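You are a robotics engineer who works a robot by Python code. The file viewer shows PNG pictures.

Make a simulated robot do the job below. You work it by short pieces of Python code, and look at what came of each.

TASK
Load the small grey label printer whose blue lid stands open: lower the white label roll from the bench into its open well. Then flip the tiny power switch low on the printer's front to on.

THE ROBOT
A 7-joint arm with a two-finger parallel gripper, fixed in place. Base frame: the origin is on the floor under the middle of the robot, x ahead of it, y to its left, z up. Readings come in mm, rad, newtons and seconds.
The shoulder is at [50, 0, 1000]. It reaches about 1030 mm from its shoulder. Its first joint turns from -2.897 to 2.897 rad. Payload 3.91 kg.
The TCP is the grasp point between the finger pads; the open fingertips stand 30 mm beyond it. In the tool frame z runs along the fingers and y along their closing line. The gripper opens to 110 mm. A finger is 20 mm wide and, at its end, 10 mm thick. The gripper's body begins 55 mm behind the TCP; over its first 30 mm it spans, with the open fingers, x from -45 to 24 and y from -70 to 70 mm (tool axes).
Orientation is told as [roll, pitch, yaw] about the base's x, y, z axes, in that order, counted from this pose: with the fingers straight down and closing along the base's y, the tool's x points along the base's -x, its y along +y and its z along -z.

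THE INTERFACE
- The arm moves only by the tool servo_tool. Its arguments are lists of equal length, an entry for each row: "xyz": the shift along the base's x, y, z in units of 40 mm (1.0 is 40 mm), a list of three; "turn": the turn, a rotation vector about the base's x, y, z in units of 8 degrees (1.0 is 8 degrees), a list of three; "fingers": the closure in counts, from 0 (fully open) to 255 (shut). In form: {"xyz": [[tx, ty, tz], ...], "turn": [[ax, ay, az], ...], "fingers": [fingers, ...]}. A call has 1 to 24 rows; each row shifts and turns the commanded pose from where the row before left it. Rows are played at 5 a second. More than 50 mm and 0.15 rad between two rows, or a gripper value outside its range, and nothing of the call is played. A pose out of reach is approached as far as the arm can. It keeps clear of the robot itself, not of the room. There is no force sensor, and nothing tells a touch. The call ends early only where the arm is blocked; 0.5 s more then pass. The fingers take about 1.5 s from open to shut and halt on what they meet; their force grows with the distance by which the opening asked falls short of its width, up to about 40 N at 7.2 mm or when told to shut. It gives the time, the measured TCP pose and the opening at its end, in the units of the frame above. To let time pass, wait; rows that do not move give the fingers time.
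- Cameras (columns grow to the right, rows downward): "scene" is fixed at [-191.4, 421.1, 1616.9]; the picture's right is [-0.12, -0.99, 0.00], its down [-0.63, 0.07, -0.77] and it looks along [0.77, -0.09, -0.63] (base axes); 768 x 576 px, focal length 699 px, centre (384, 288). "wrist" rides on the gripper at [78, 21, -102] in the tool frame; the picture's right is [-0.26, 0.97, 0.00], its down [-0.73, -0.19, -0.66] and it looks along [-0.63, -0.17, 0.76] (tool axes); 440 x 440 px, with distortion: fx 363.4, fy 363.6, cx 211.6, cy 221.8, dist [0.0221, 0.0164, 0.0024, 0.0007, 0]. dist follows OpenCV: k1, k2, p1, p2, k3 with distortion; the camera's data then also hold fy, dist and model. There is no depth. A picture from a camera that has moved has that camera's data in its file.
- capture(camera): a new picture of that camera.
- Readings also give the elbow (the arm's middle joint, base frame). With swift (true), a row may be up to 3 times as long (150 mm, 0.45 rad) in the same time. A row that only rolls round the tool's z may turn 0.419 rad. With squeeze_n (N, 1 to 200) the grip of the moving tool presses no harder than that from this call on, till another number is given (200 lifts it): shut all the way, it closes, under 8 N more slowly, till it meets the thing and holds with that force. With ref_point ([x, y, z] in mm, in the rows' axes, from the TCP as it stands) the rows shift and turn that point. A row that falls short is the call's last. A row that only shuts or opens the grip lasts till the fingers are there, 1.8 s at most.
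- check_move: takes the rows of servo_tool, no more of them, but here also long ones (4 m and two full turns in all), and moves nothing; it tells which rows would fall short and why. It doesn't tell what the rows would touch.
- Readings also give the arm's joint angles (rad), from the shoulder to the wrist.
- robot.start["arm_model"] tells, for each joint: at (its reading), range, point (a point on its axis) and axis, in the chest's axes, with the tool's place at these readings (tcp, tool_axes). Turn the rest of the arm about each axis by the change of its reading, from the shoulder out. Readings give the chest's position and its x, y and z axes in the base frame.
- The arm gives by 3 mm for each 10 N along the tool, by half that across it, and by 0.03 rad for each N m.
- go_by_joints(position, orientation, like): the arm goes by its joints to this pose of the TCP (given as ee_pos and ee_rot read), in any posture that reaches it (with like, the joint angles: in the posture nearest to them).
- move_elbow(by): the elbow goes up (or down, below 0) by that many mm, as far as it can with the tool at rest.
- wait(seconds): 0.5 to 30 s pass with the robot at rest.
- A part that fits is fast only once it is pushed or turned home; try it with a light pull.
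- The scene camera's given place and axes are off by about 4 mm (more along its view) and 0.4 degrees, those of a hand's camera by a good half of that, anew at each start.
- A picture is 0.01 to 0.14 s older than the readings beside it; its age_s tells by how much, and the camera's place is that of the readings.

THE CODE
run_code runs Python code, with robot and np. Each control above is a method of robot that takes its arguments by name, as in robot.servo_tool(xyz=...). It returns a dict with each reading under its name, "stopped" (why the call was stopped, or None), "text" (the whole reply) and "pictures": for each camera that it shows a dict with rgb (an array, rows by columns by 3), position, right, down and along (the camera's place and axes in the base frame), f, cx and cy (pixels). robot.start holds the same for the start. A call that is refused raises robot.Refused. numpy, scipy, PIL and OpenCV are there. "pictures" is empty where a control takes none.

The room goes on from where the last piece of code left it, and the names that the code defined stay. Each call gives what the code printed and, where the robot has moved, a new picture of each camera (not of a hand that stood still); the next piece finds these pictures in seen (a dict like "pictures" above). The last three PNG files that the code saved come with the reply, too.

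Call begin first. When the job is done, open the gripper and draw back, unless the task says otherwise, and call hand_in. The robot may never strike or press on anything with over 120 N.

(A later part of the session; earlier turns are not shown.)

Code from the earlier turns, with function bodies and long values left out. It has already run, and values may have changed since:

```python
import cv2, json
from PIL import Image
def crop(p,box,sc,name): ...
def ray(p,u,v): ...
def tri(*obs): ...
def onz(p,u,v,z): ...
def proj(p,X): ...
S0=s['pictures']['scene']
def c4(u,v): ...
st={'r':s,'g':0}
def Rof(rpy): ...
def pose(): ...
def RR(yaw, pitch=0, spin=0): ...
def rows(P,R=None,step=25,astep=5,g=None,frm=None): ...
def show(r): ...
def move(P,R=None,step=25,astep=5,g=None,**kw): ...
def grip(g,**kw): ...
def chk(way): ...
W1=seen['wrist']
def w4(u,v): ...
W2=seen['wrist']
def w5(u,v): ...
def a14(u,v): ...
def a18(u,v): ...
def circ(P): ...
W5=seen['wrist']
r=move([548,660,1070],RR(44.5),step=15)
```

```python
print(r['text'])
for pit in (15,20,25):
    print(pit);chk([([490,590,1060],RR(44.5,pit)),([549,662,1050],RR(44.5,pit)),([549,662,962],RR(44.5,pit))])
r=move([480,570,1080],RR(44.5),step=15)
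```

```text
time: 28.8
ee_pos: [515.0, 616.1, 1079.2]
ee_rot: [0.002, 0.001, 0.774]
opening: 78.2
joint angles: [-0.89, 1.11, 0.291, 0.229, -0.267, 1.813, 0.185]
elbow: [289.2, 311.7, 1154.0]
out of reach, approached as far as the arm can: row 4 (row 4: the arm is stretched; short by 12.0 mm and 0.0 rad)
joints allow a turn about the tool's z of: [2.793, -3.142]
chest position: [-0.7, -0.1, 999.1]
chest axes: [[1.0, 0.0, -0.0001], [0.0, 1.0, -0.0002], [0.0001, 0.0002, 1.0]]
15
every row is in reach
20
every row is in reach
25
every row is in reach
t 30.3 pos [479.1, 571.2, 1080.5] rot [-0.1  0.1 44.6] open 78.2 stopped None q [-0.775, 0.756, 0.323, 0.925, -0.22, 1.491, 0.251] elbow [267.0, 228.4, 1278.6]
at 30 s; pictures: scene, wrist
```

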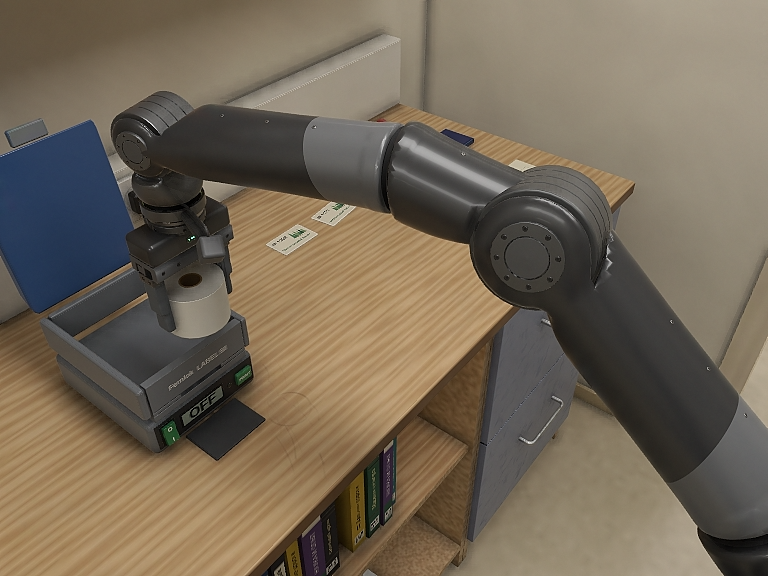

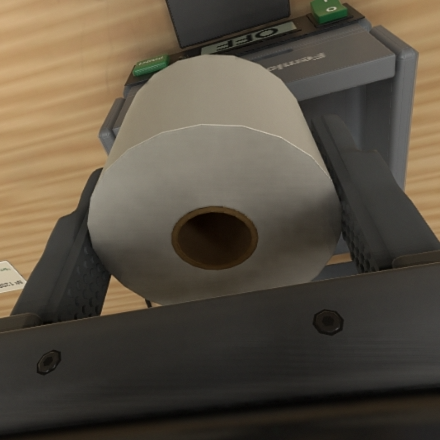

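```python
move([620,330,1060],RR(30),step=25)
move([620,330,925],RR(30),step=18)
r=move([620,330,903.5],RR(30),step=4)
```

```text
t 33.0 pos [620.7, 330.0, 1060.3] rot [-0.3  0.2 29.9] open 78.2 stopped None q [-0.382, 0.588, 0.232, 1.25, -0.136, 1.323, 0.089] elbow [290.7, 107.3, 1327.9]
t 35.6 pos [620.1, 328.8, 925.3] rot [ 0.1 -0.1 30. ] open 78.2 stopped None q [-0.384, 0.688, 0.213, 1.431, -0.155, 1.037, 0.108] elbow [319.9, 119.2, 1299.9]
t 37.3 pos [619.4, 330.6, 905.1] rot [ 0.2 -0.1 30. ] open 78.2 stopped None q [-0.389, 0.712, 0.209, 1.445, -0.161, 1.0, 0.113] elbow [328.1, 122.9, 1292.1]
at 37 s; pictures: scene, wrist
```

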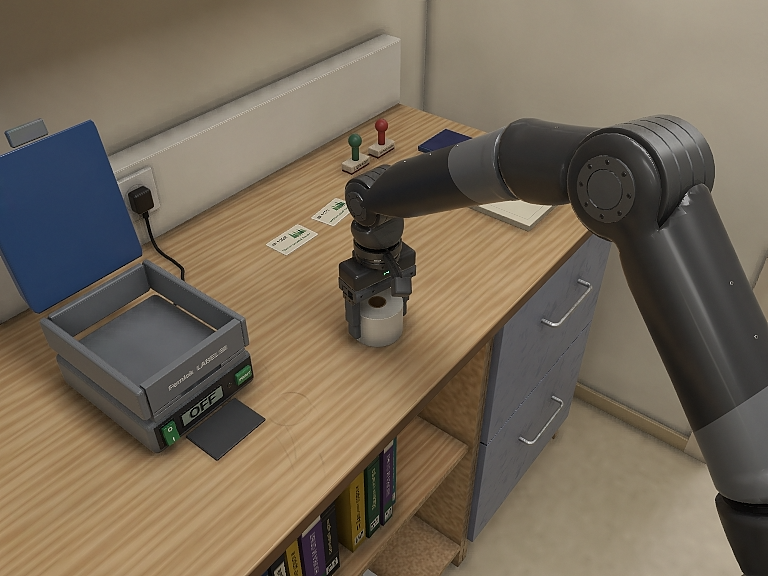

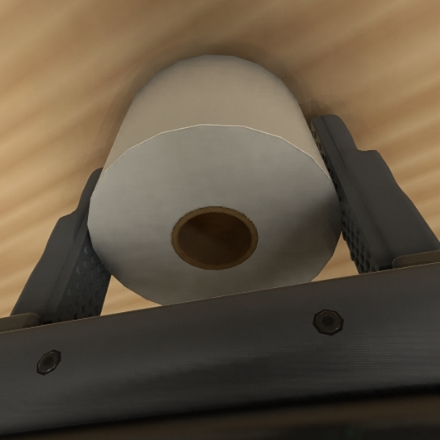

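```python
move([619.6,330.4,903.5],RR(30),step=4)
grip(0)
r=robot.wait(seconds=0.5);st['r']=r
W=robot.capture(camera='wrist')['pictures']['wrist']
r=move([617.8,329.3,903],RR(30,15),astep=3)
```

```text
t 37.7 pos [619.2, 330.8, 905.1] rot [ 0.2 -0.1 30. ] open 78.2 stopped None q [-0.389, 0.712, 0.209, 1.445, -0.161, 0.998, 0.113] elbow [328.1, 122.9, 1292.1]
t 38.7 pos [619.2, 330.9, 902.8] rot [ 0.1  0.  30.2] open 109.5 stopped None q [-0.389, 0.714, 0.209, 1.447, -0.162, 0.997, 0.112] elbow [328.1, 122.9, 1292.1]
t 41.3 pos [617.1, 328.6, 901.4] rot [  0.3 -15.1  30. ] open 109.5 stopped None q [-0.379, 0.607, 0.197, 1.663, -0.187, 0.625, 0.141] elbow [296.9, 109.9, 1321.6]
at 41 s; pictures: scene, wrist
```

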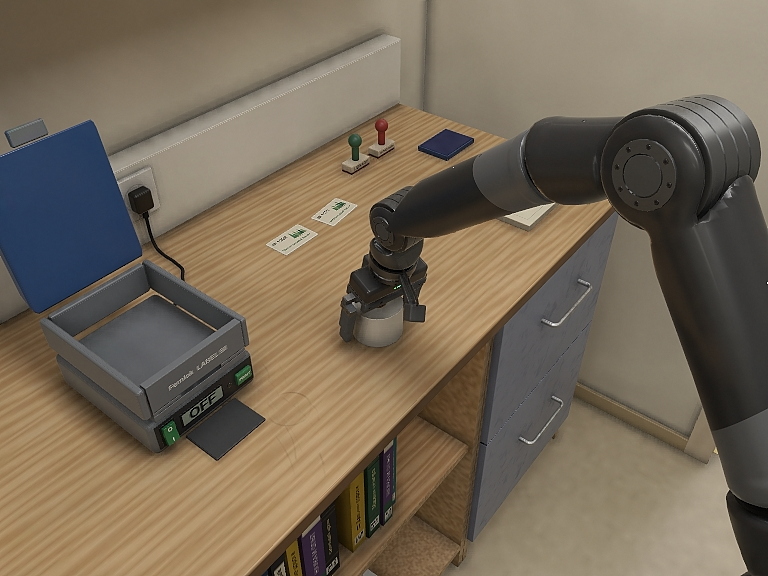

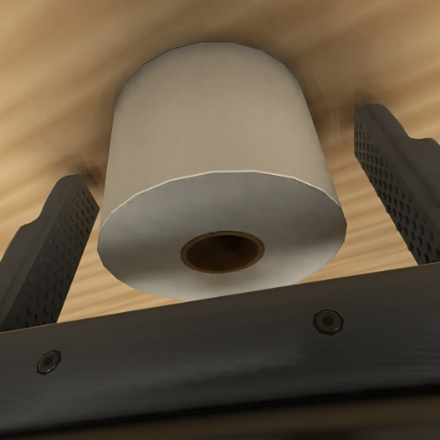

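```python
print(onz(seen['wrist'],222,251.5,919))
r=grip(255,squeeze_n=20)
r=robot.wait(seconds=0.5);st['r']=r;show(r)
gz=r['ee_pos'][2]
Wg=robot.capture(camera='wrist')['pictures']['wrist']
move([617,328.6,950],RR(30,15),step=10)
r=move([610,340,1070],RR(30,15),step=20)
if 74<r['opening']<82:
    r=move([500,600,1070],RR(44.5,15),step=25)
```

```text
[621.8 331.5 919. ]
t 44.0 pos [619.0, 328.7, 903.1] rot [  0.2 -15.   30. ] open 78.6 stopped None q [-0.379, 0.607, 0.197, 1.66, -0.187, 0.628, 0.141] elbow [301.7, 109.4, 1324.0]
t 44.5 pos [619.0, 328.7, 903.1] rot [  0.2 -15.1  30. ] open 78.6 stopped None q [-0.379, 0.607, 0.197, 1.66, -0.187, 0.628, 0.141] elbow [301.7, 109.4, 1324.0]
t 46.6 pos [617.4, 328.8, 949.3] rot [ -0.1 -14.8  30. ] open 78.6 stopped None q [-0.374, 0.548, 0.208, 1.63, -0.173, 0.723, 0.131] elbow [277.5, 101.0, 1338.8]
t 48.5 pos [609.5, 340.2, 1069.8] rot [  0.  -15.3  30. ] open 78.6 stopped None q [-0.382, 0.436, 0.232, 1.487, -0.138, 0.965, 0.12] elbow [241.8, 86.5, 1364.4]
t 51.5 pos [499.6, 601.1, 1071.2] rot [ -0.3 -14.9  44.4] open 78.6 stopped None q [-0.787, 0.7, 0.29, 1.063, -0.267, 1.155, 0.293] elbow [252.3, 217.4, 1299.1]
at 51 s; pictures: scene, wrist
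```

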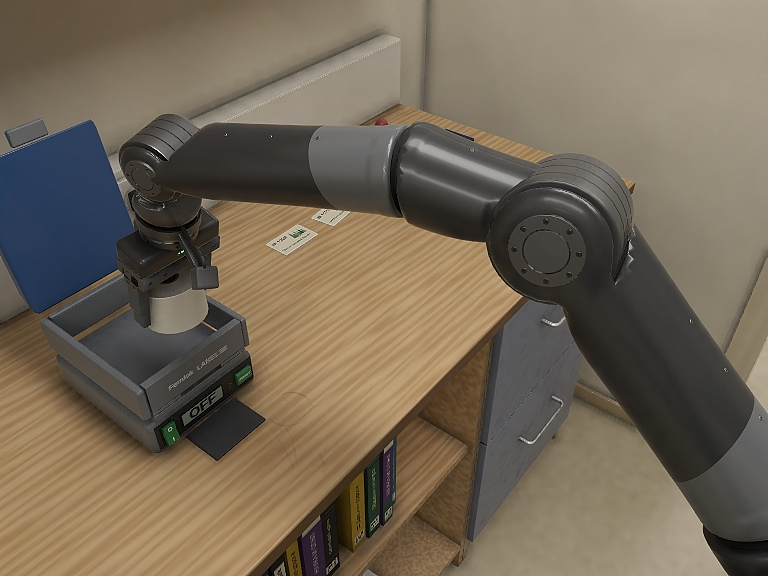

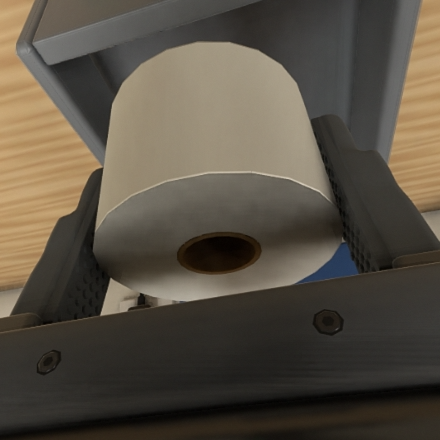

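```python
move([545,658,1045],RR(44.5,15),step=12)
r=move([546,659,992],RR(44.5,15),step=8)
print(r['text'])
```

```text
t 53.3 pos [544.3, 654.7, 1044.8] rot [  0.1 -15.1  44.2] open 78.6 stopped None q [-0.852, 0.979, 0.274, 0.607, -0.286, 1.316, 0.239] elbow [285.6, 286.4, 1203.4]
t 55.1 pos [545.7, 661.3, 991.6] rot [  0.  -15.1  44.7] open 78.6 stopped None q [-0.843, 0.993, 0.267, 0.716, -0.288, 1.197, 0.253] elbow [290.8, 284.8, 1194.1]
time: 55.1
ee_pos: [545.7, 661.3, 991.6]
ee_rot: [0.0, -0.263, 0.781]
opening: 78.6
joint angles: [-0.843, 0.993, 0.267, 0.716, -0.288, 1.197, 0.253]
elbow: [290.8, 284.8, 1194.1]
joints allow a turn about the tool's z of: [2.967, -3.316]
chest position: [-0.7, -0.1, 999.1]
chest axes: [[1.0, 0.0, -0.0001], [0.0, 1.0, -0.0001], [0.0001, 0.0001, 1.0]]
at 55 s; pictures: scene, wrist
```

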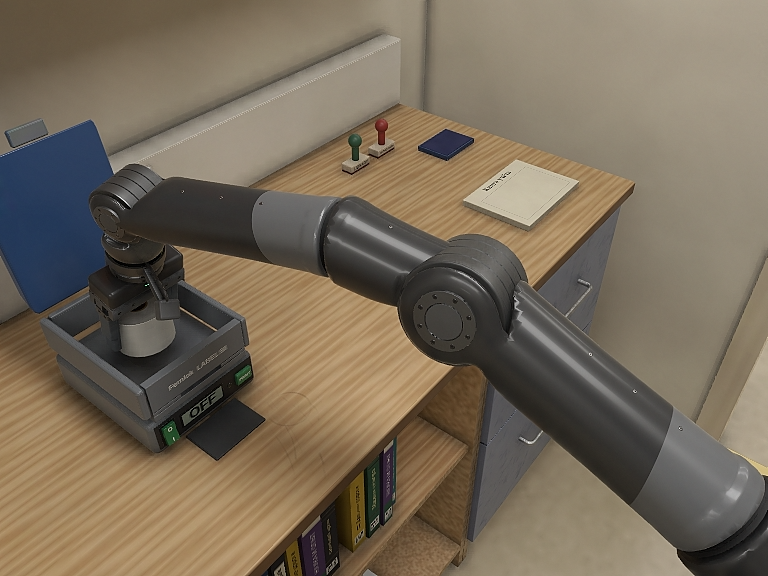

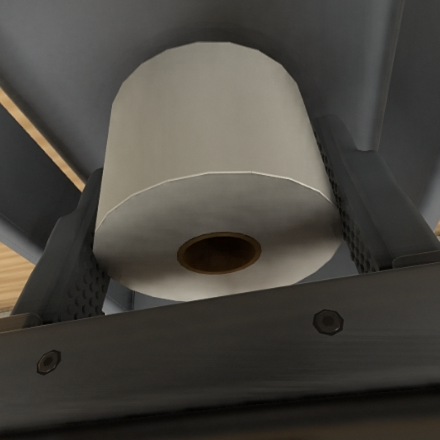

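```python
def rel(d,n=1,wait=0):
    d=np.array(d,float)
    r=robot.servo_tool(xyz=[list(d/n/40)]*n+[[0,0,0]]*wait,turn=[[0,0,0]]*(n+wait),fingers=[st['g']]*(n+wait));st['r']=r;return r
def cap(c='wrist'): return robot.capture(camera=c)['pictures'][c]
def gray(p): return cv2.cvtColor(p['rgb'],cv2.COLOR_RGB2GRAY).astype(np.float32)
def shift(p,q,box,m=12):
    x0,y0,x1,y1=box
    res=cv2.matchTemplate(gray(q)[y0-m:y1+m,x0-m:x1+m],gray(p)[y0:y1,x0:x1],cv2.TM_CCOEFF_NORMED)
    _,mx,_,(i,j)=cv2.minMaxLoc(res)
    def sub(a,b,c): return 0.5*(a-c)/(a-2*b+c)
    dx=sub(*res[j,i-1:i+2]) if 0<i<2*m else 0;dy=sub(*res[j-1:j+2,i]) if 0<j<2*m else 0
    return round(float(i-m+dx),2),round(float(j-m+dy),2),round(mx,2)
Wr=seen['wrist'];z0=r['ee_pos'][2];tot=0
for dz in [10,6,3,3,2,2,2,2,2,2]:
    r=rel([0,0,-dz],2,2);tot+=dz
    sh=shift(Wr,cap(),(150,160,300,280))
    print(round(z0-tot,1),r['ee_pos'],np.degrees(r['ee_rot']).round(1),sh,r['stopped'])
    if abs(sh[1])>1.0 or r['ee_pos'][2]-(z0-tot)>2.5: break
```

```text
981.6 [545.8, 659.3, 981.2] [  0.  -15.1  44.8] (0.01, 0.01, 1.0) None
975.6 [547.3, 660.3, 974.9] [  0.  -15.1  44.8] (0.0, 0.01, 1.0) None
972.6 [548.0, 658.5, 972.3] [  0.  -15.1  44.8] (-0.0, 0.01, 1.0) None
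969.6 [546.2, 660.2, 967.1] [  0.  -15.1  44.8] (0.02, 0.02, 1.0) None
967.6 [545.8, 660.6, 966.2] [  0.  -15.1  44.8] (0.01, 0.01, 1.0) None
965.6 [546.7, 660.6, 965.3] [  0.  -15.1  44.8] (0.01, 0.02, 1.0) None
963.6 [546.1, 660.2, 963.2] [  0.  -15.1  44.8] (-0.01, 0.02, 1.0) None
961.6 [545.0, 660.1, 961.0] [  0.1 -15.1  44.7] (-0.01, 0.02, 1.0) None
959.6 [545.0, 660.0, 961.0] [  0.1 -15.1  44.7] (-0.02, 0.01, 1.0) None
957.6 [545.0, 660.0, 961.0] [  0.1 -15.1  44.7] (-0.03, 0.02, 1.0) None
at 64 s; pictures: scene, wrist
```

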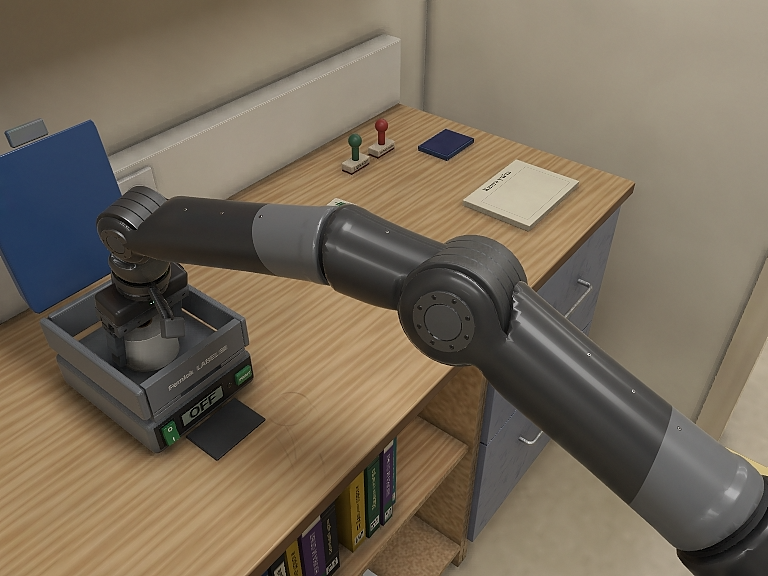

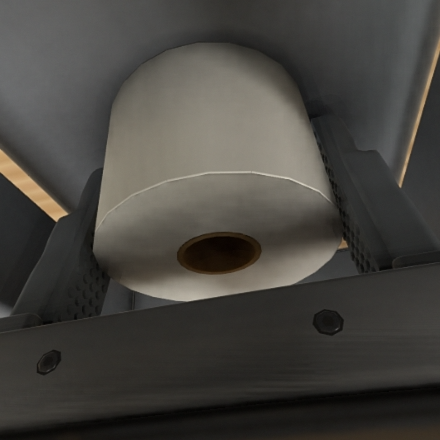

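```python
r=rel([0,0,2.5],1,2);show(r)
grip(30)
r=robot.wait(seconds=0.5);st['r']=r;show(r)
if r['opening']>90:
    move([540,655,1010],RR(44.5,15),step=8)
    move([530,643,1060],RR(44.5,15),step=12)
    r=move([470,580,1110],RR(44.5,5),step=20)
```

```text
t 64.9 pos [545.0, 660.0, 961.0] rot [  0.1 -15.1  44.7] open 78.6 stopped None q [-0.838, 1.002, 0.264, 0.771, -0.29, 1.133, 0.262] elbow [293.5, 284.2, 1194.1]
t 65.7 pos [546.5, 660.5, 960.2] rot [ -0.1 -14.7  44.8] open 96.4 stopped None q [-0.841, 1.009, 0.26, 0.759, -0.291, 1.145, 0.26] elbow [295.5, 287.4, 1193.3]
t 66.2 pos [546.5, 660.6, 960.2] rot [ -0.1 -14.7  44.8] open 96.4 stopped None q [-0.841, 1.009, 0.26, 0.759, -0.291, 1.145, 0.26] elbow [295.5, 287.4, 1193.3]
t 68.1 pos [540.2, 655.2, 1009.5] rot [  0.2 -15.2  44.2] open 96.4 stopped None q [-0.841, 0.951, 0.264, 0.749, -0.279, 1.206, 0.264] elbow [285.4, 279.0, 1212.1]
t 69.5 pos [529.2, 642.8, 1059.6] rot [ -0.1 -14.8  44.8] open 96.4 stopped None q [-0.841, 0.89, 0.269, 0.737, -0.272, 1.283, 0.25] elbow [275.2, 270.7, 1232.0]
t 70.9 pos [471.0, 579.4, 1110.3] rot [-0.1 -5.3 44.4] open 96.4 stopped None q [-0.789, 0.698, 0.328, 0.955, -0.237, 1.428, 0.283] elbow [251.0, 219.7, 1297.6]
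at 71 s; pictures: scene, wrist
```

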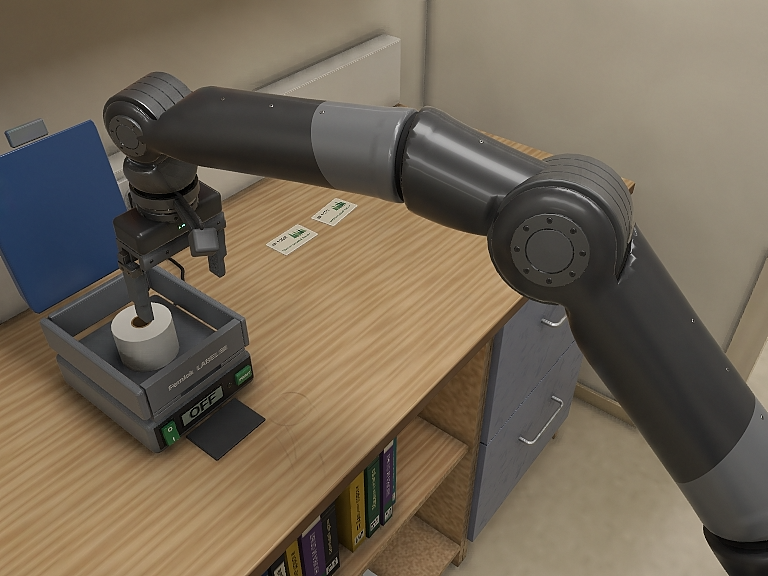

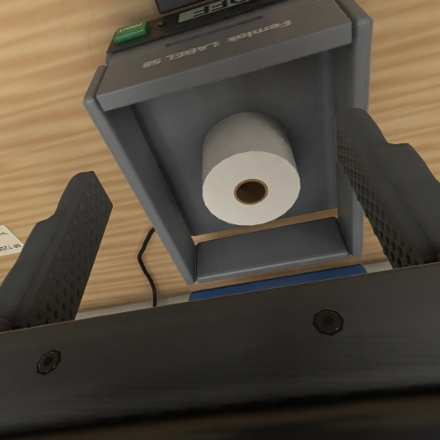

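```python
yaw=44.5;fw=np.array([np.cos(np.radians(yaw)),np.sin(np.radians(yaw)),0]);lf=np.array([-fw[1],fw[0],0])
Rp=RR(yaw,40)
Ipt=np.array([416.4,623.6,885.5])
edge=np.array([-10,0,30.])
def tcp_for(E): return E-Rp@edge
pre=tcp_for(Ipt-40*fw+[0,0,8]);print(pre)
chk([([370,520,1080],RR(yaw,20)),(pre+[-15,-15,70],Rp),(pre,Rp),(tcp_for(Ipt+6*fw),Rp)])
move([370,520,1080],RR(yaw,20),step=20,g=255)
r=move(pre+[-15,-15,70],Rp,step=15,astep=3)
```

```text
[368.65211006 576.67827924 910.0534572 ]
every row is in reach
t 72.8 pos [369.4, 520.0, 1081.4] rot [  0.  -19.7  44.3] open 56.9 stopped None q [-0.78, 0.307, 0.335, 1.672, -0.267, 0.866, 0.45] elbow [155.6, 123.1, 1391.5]
t 75.1 pos [354.5, 562.0, 978.3] rot [ -0.1 -39.9  44.6] open 0.3 stopped None q [-1.199, 0.379, -0.059, 1.93, -0.906, 0.274, 1.185] elbow [119.9, 176.0, 1377.1]
at 75 s; pictures: scene, wrist
```

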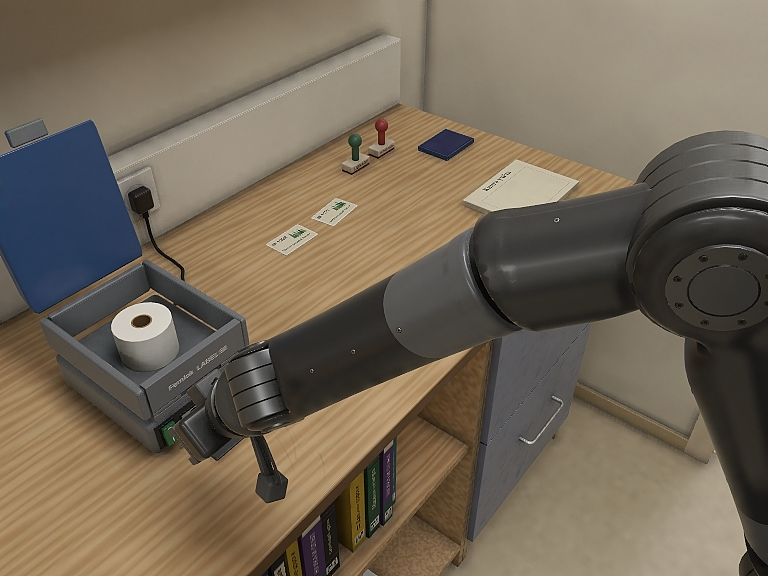

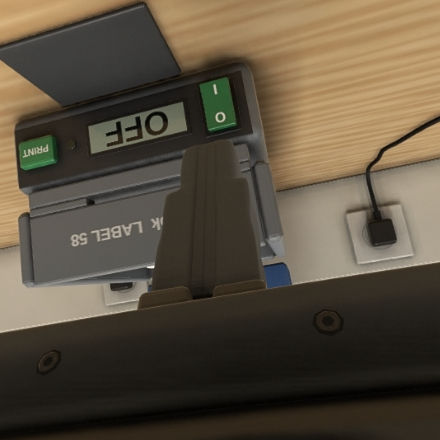

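```python
W6=seen['wrist']
def overlay(p,box,sc,name,extra=[]):
    P,R=pose()
    im=np.array(Image.fromarray(p['rgb']).crop(box).resize(((box[2]-box[0])*sc,(box[3]-box[1])*sc),Image.BICUBIC))
    def px(X): 
        u=proj(p,X);return (int((u[0]+.5-box[0])*sc),int((u[1]+.5-box[1])*sc))
    c=[P+R@np.array(q) for q in [(-10,-10,30),(-10,10,30),(10,10,30),(10,-10,30)]]
    for i in range(4): cv2.line(im,px(c[i]),px(c[(i+1)%4]),(255,0,0) if i==0 else (255,255,0),1)
    for X in extra: cv2.circle(im,px(X),4,(0,255,255),1)
    Image.fromarray(im).save(name)
marks=[[416.4,623.6,886.3],[418.1,625.2,904.3],[423,617.1,880.4],[410.3,629.8,880.2]]
overlay(W6,(160,60,280,200),8,'a.png',marks)
r=move(pre,Rp,step=10)
W7=cap()
overlay(W7,(160,100,280,240),8,'b.png',marks)
```

```text
t 77.2 pos [367.8, 576.9, 910.8] rot [  0.1 -39.9  44.6] open 0.3 stopped None q [-1.368, 0.534, -0.288, 1.911, -1.044, 0.117, 1.395] elbow [112.1, 241.1, 1342.3]
at 77 s; pictures: scene, wrist, a.png, b.png
```

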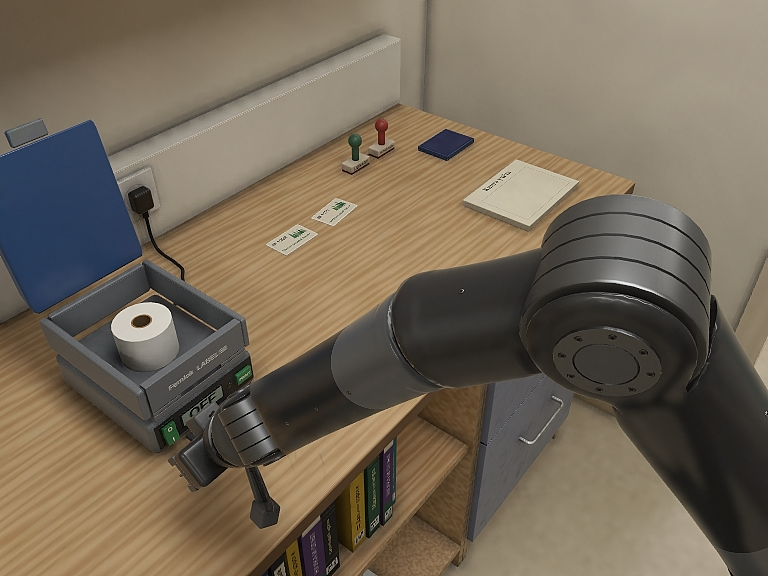

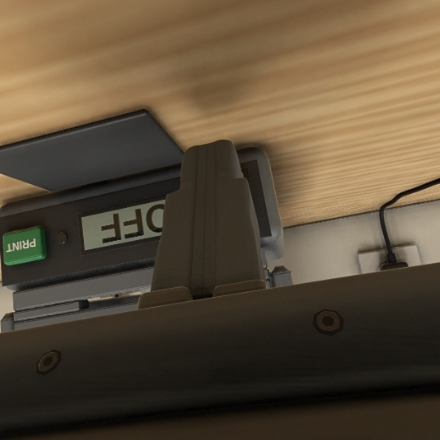

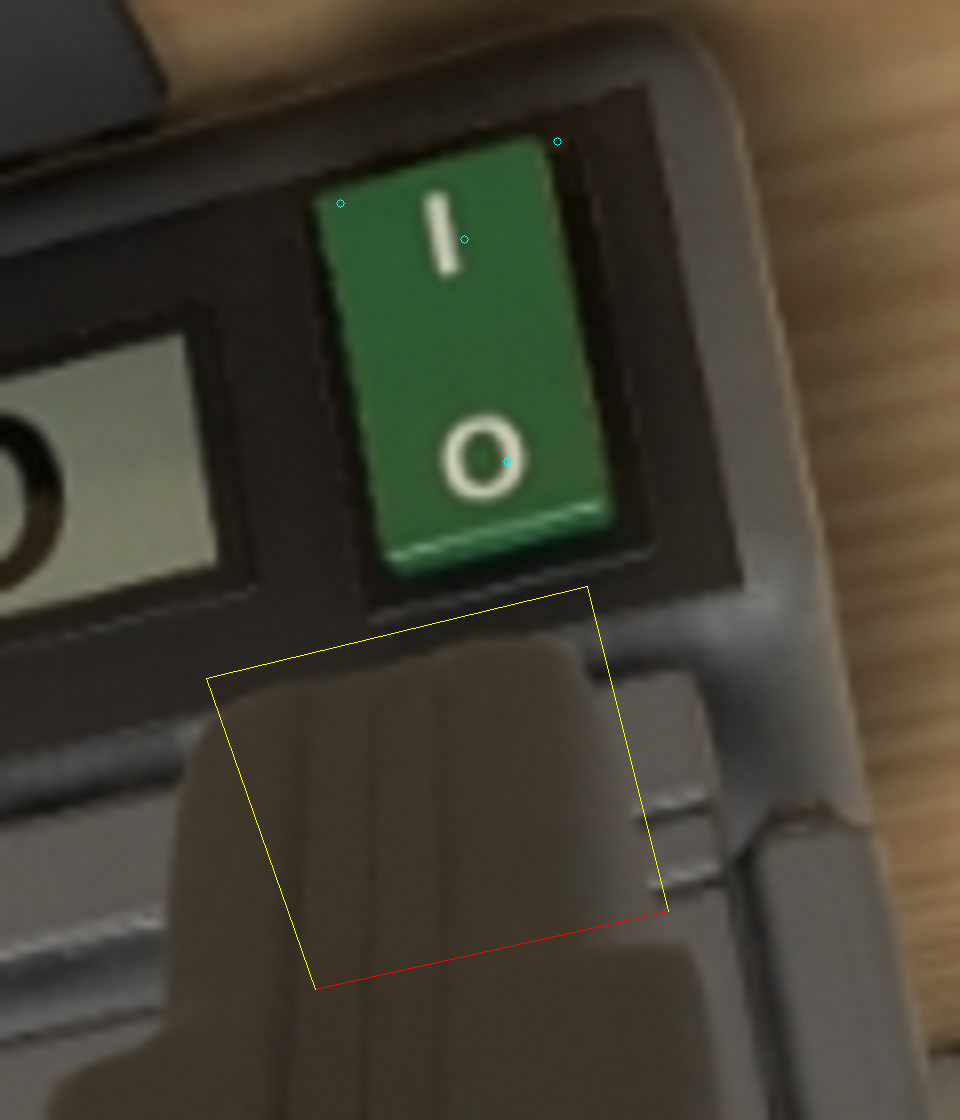

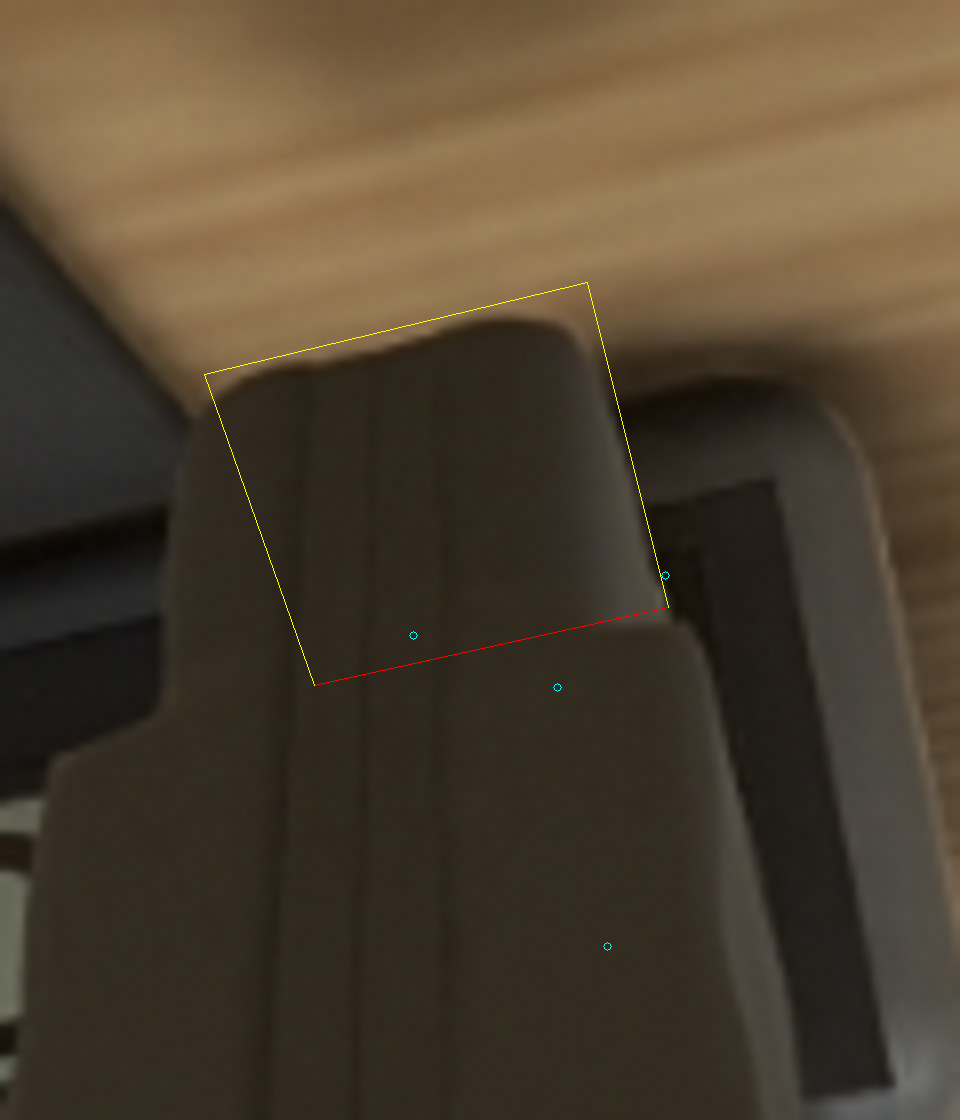

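```python
Ipt=np.array([416.4,623.6,884.5])-1.2*lf
Rp=RR(yaw,36)
def E():
    P,R=pose();d=P+R@edge-Ipt;return np.array([d@fw,d@lf,d[2]]).round(1)
move(tcp_for(Ipt-20*fw),Rp,step=6,astep=1.5);print(E())
e=E();r=rel((-8-e[0])*fw-e[1]*lf-np.array([0,0,e[2]]),4,2);print(E())
Sa=cap('scene');Wa=cap()
overlay(Wa,(120,100,320,300),5,'a.png',marks)
crop(Sa,(130,340,290,500),6,'b.png')
```

```text
t 78.4 pos [385.3, 589.9, 903.2] rot [ -0.2 -36.3  44.7] open 0.3 stopped None q [-1.119, 0.569, -0.007, 1.815, -0.916, 0.246, 1.176] elbow [165.0, 235.5, 1333.9]
[-20.   -1.    0.4]
[-8.2 -1.  -1.5]
at 80 s; pictures: scene, wrist, a.png, b.png
```

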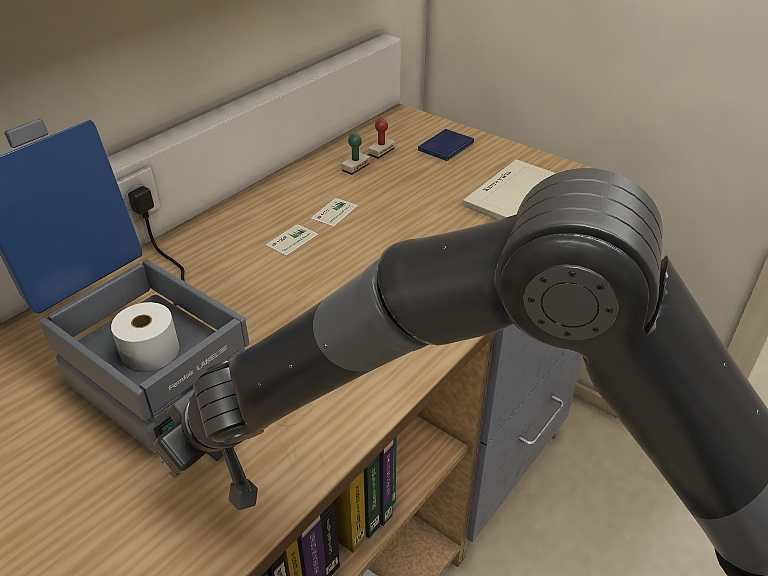

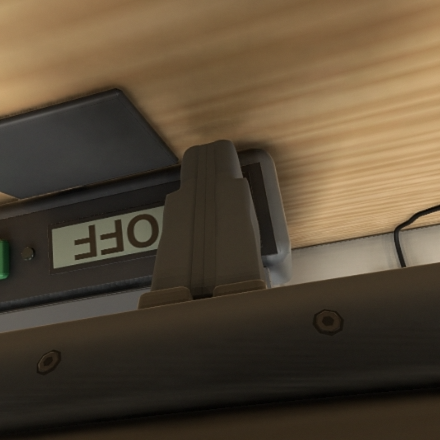

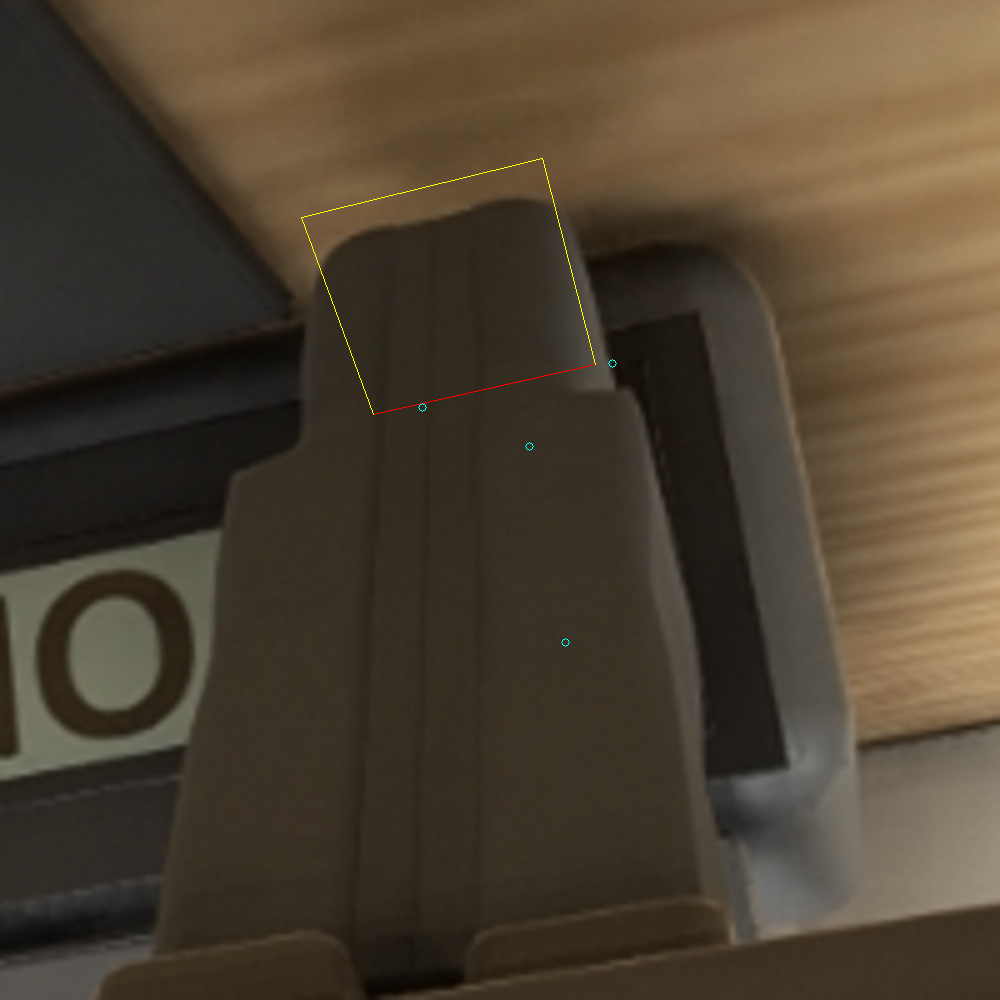

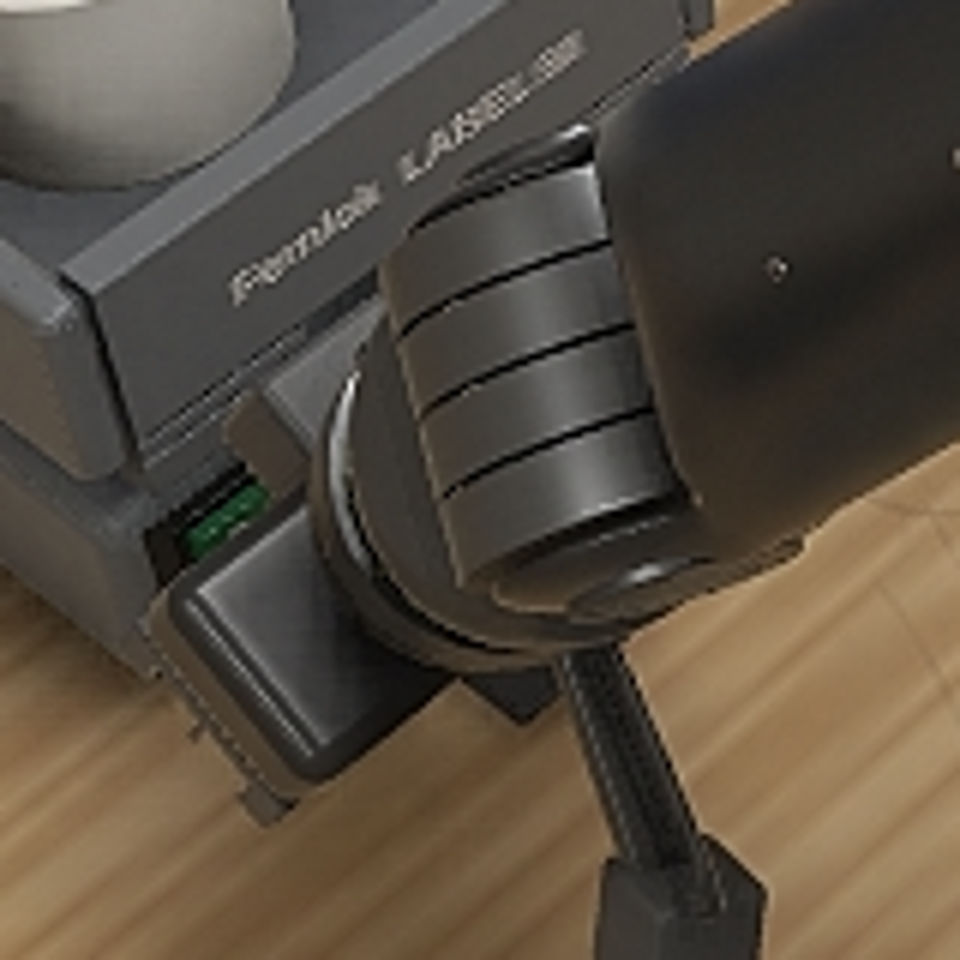

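```python
def disp(p):
    # rectified picture of the display
    q=np.float32([proj(p,X) for X in [(438.8,612.8,905),(487,563.4,905),(487.1,563.4,884),(438.1,612.5,884)]])
    H=cv2.getPerspectiveTransform(q,np.float32([[20,20],[220,20],[220,80],[20,80]]))
    return cv2.warpPerspective(p['rgb'],H,(240,100))
D0=disp(Wa);tiles=[D0]
def same(D): return float(cv2.matchTemplate(cv2.cvtColor(D,cv2.COLOR_RGB2GRAY),cv2.cvtColor(D0,cv2.COLOR_RGB2GRAY)[28:72,80:200],cv2.TM_CCOEFF_NORMED).max())
r=rel(4*fw+0.7*lf+[0,0,1.0],2,2);print(E());c=-4.2
for i in range(8):
    r=rel(1.5*fw,1,3);c+=1.5
    D=disp(cap());tiles.append(D);m=same(D);sh=shift(Sa,cap('scene'),(35,305,110,400),6)
    print(round(c,1),E(),round(m,2),sh,r['stopped'])
    if m<0.75 or abs(sh[0])+abs(sh[1])>0.8 or r['stopped']: break
Image.fromarray(np.vstack(tiles)).save('a.png')
```

```text
[-3.1  1.6 -0.4]
-2.7 [-2.  -0.1  1.1] 0.99 (-0.01, 0.01, 1.0) None
-1.2 [-0.8 -0.2  0.6] 0.99 (-0.01, 0.01, 1.0) None
0.3 [ 2.  -0.4  1.2] 0.68 (-0.01, 0.01, 1.0) None
at 83 s; pictures: scene, wrist, a.png
```

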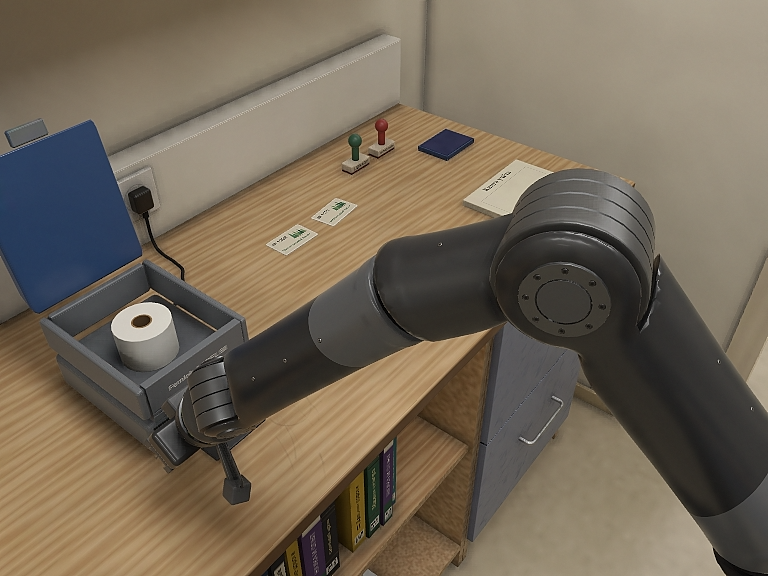

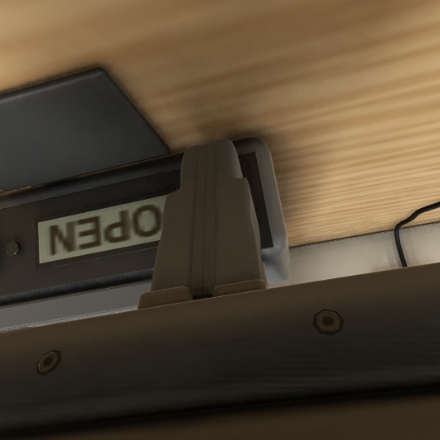

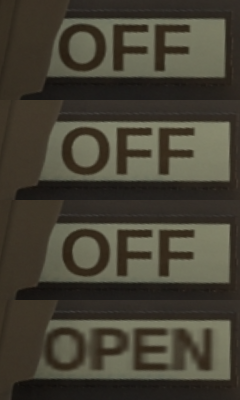

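```python
r=rel(-30*fw,5)
r=move([350,550,985],RR(yaw,30),step=15,astep=3)
r=robot.wait(seconds=2);st['r']=r
Wb=cap();Sb=cap('scene')
Image.fromarray(np.ascontiguousarray(Wb['rgb'][::-1,::-1])).resize((1100,1100),Image.BICUBIC).save('a.png')
crop(Sb,(0,220,300,480),4,'b.png')
```

```text
t 86.5 pos [351.6, 549.1, 984.0] rot [  0.1 -30.1  44.5] open 0.3 stopped None q [-0.881, 0.386, 0.298, 1.866, -0.648, 0.485, 0.869] elbow [163.1, 156.6, 1373.6]
at 89 s; pictures: scene, wrist, a.png, b.png
```

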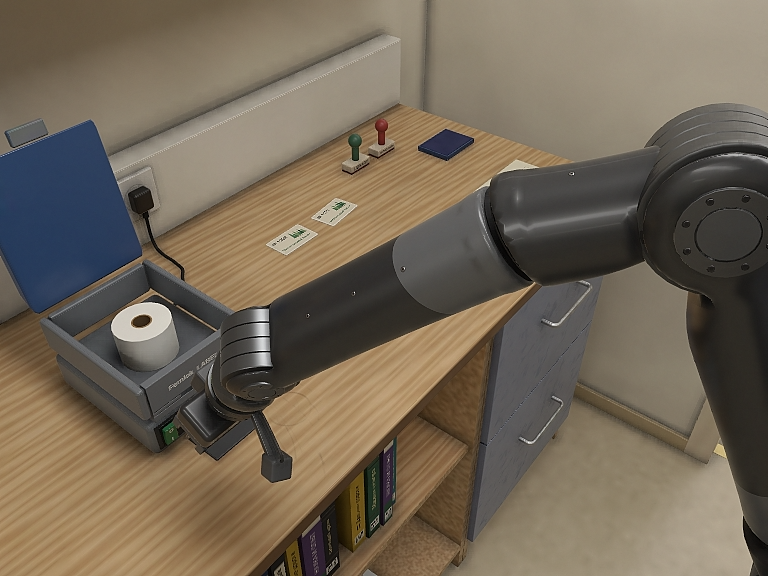

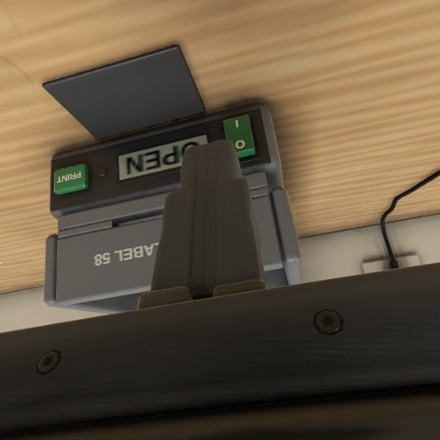

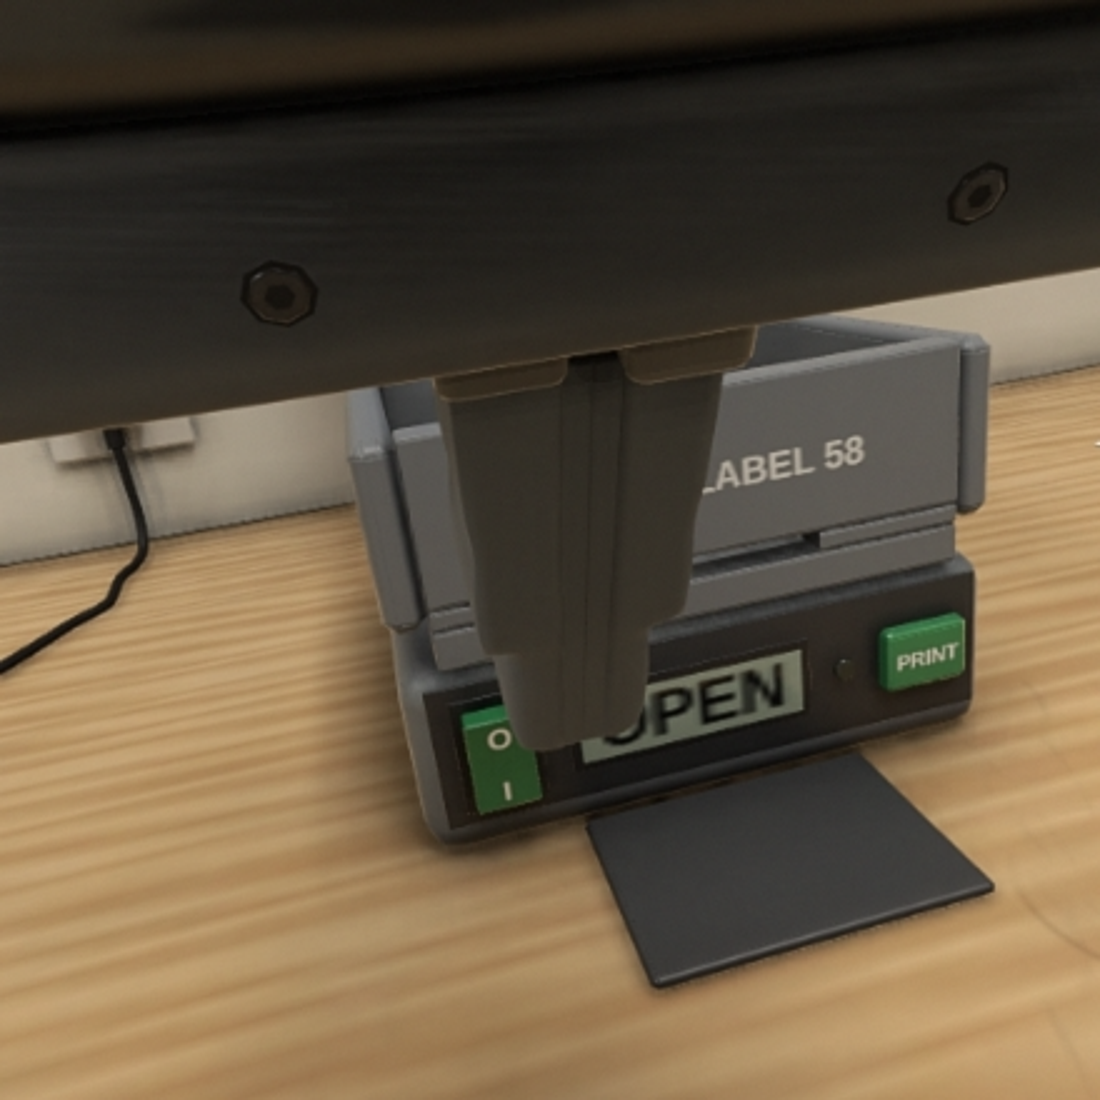

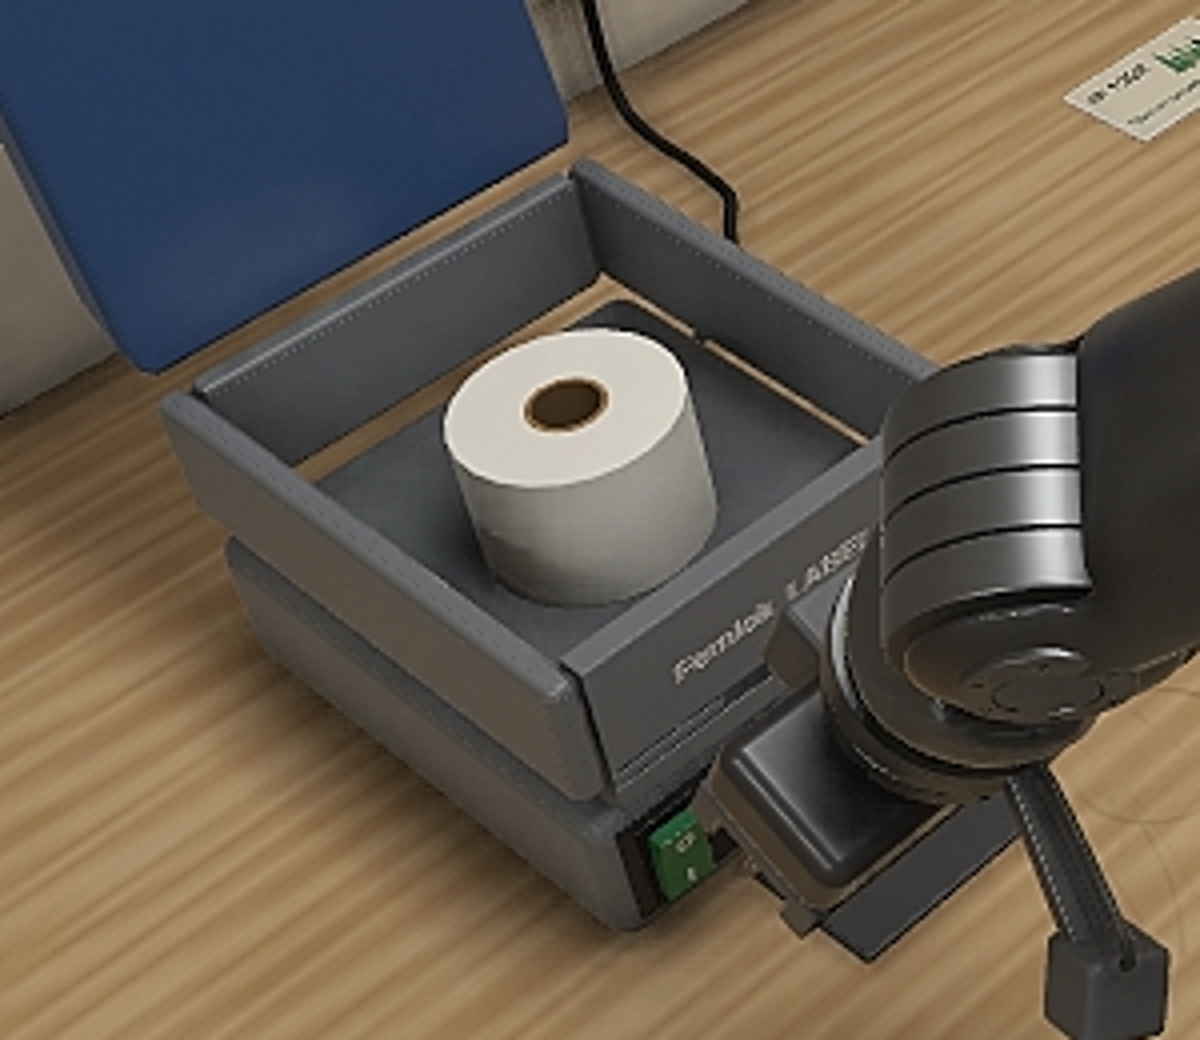

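```python
move([350,490,1100],RR(yaw,10),step=20,g=0)
move([450,100,1280],RR(5),step=30)
r=robot.wait(seconds=3);st['r']=r;show(r)
Sf=cap('scene')
a=np.hstack([S0['rgb'][400:460,140:270],Sf['rgb'][400:460,140:270]])
Image.fromarray(a).resize((a.shape[1]*5,a.shape[0]*5),Image.BICUBIC).save('a.png')
Image.fromarray(np.clip(np.abs(gray(Sf)-gray(S0))*4,0,255).astype(np.uint8)).save('b.png')
```

```text
t 90.4 pos [352.2, 489.7, 1100.3] rot [ -0.5 -10.   44.7] open 109.8 stopped None q [-0.646, 0.295, 0.487, 1.632, -0.225, 1.091, 0.414] elbow [163.0, 110.8, 1389.1]
t 93.9 pos [448.3, 99.6, 1279.4] rot [0.2 0.1 4.7] open 109.8 stopped None q [-0.152, -0.061, 0.084, 1.573, 0.009, 1.63, 0.155] elbow [62.0, 5.4, 1418.8]
t 96.9 pos [448.1, 100.1, 1279.2] rot [0.1 0.1 4.7] open 109.8 stopped None q [-0.152, -0.061, 0.086, 1.573, 0.007, 1.63, 0.155] elbow [62.0, 5.4, 1418.8]
at 97 s; pictures: scene, wrist, a.png, b.png
```

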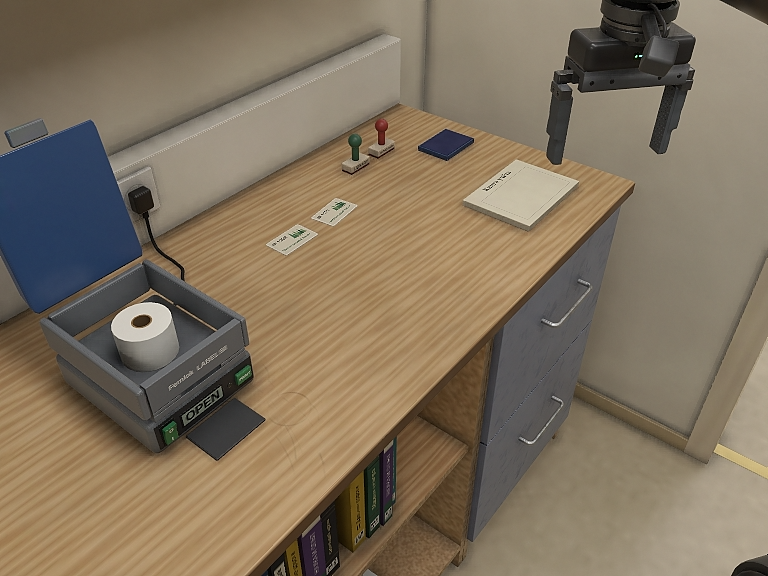

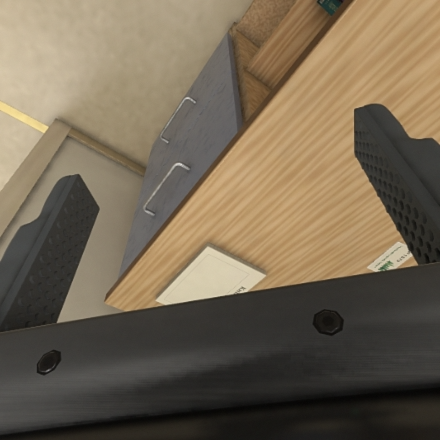

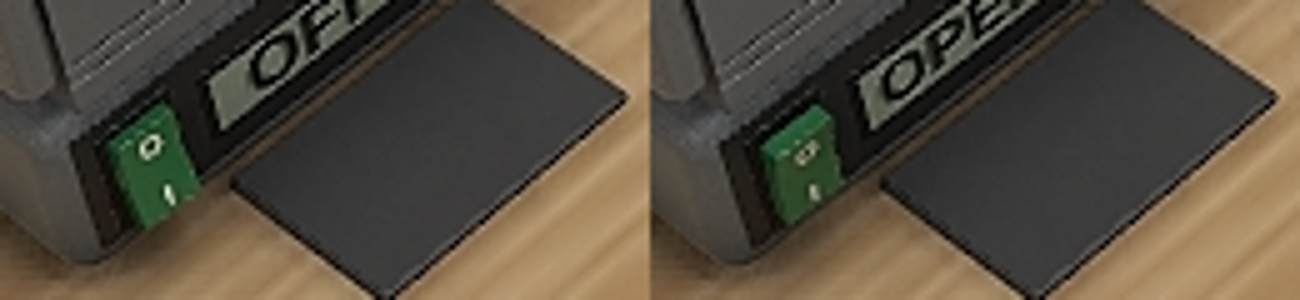

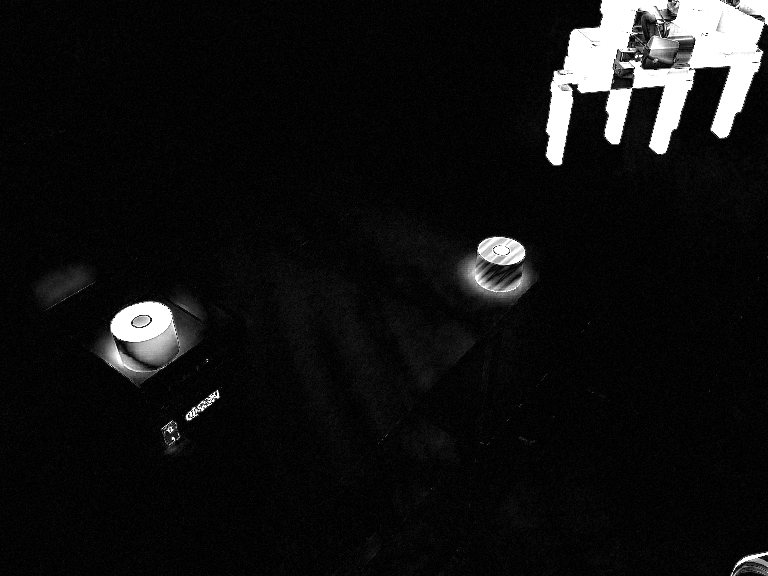

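Request:
hand_in()

```text
Handed in.
```

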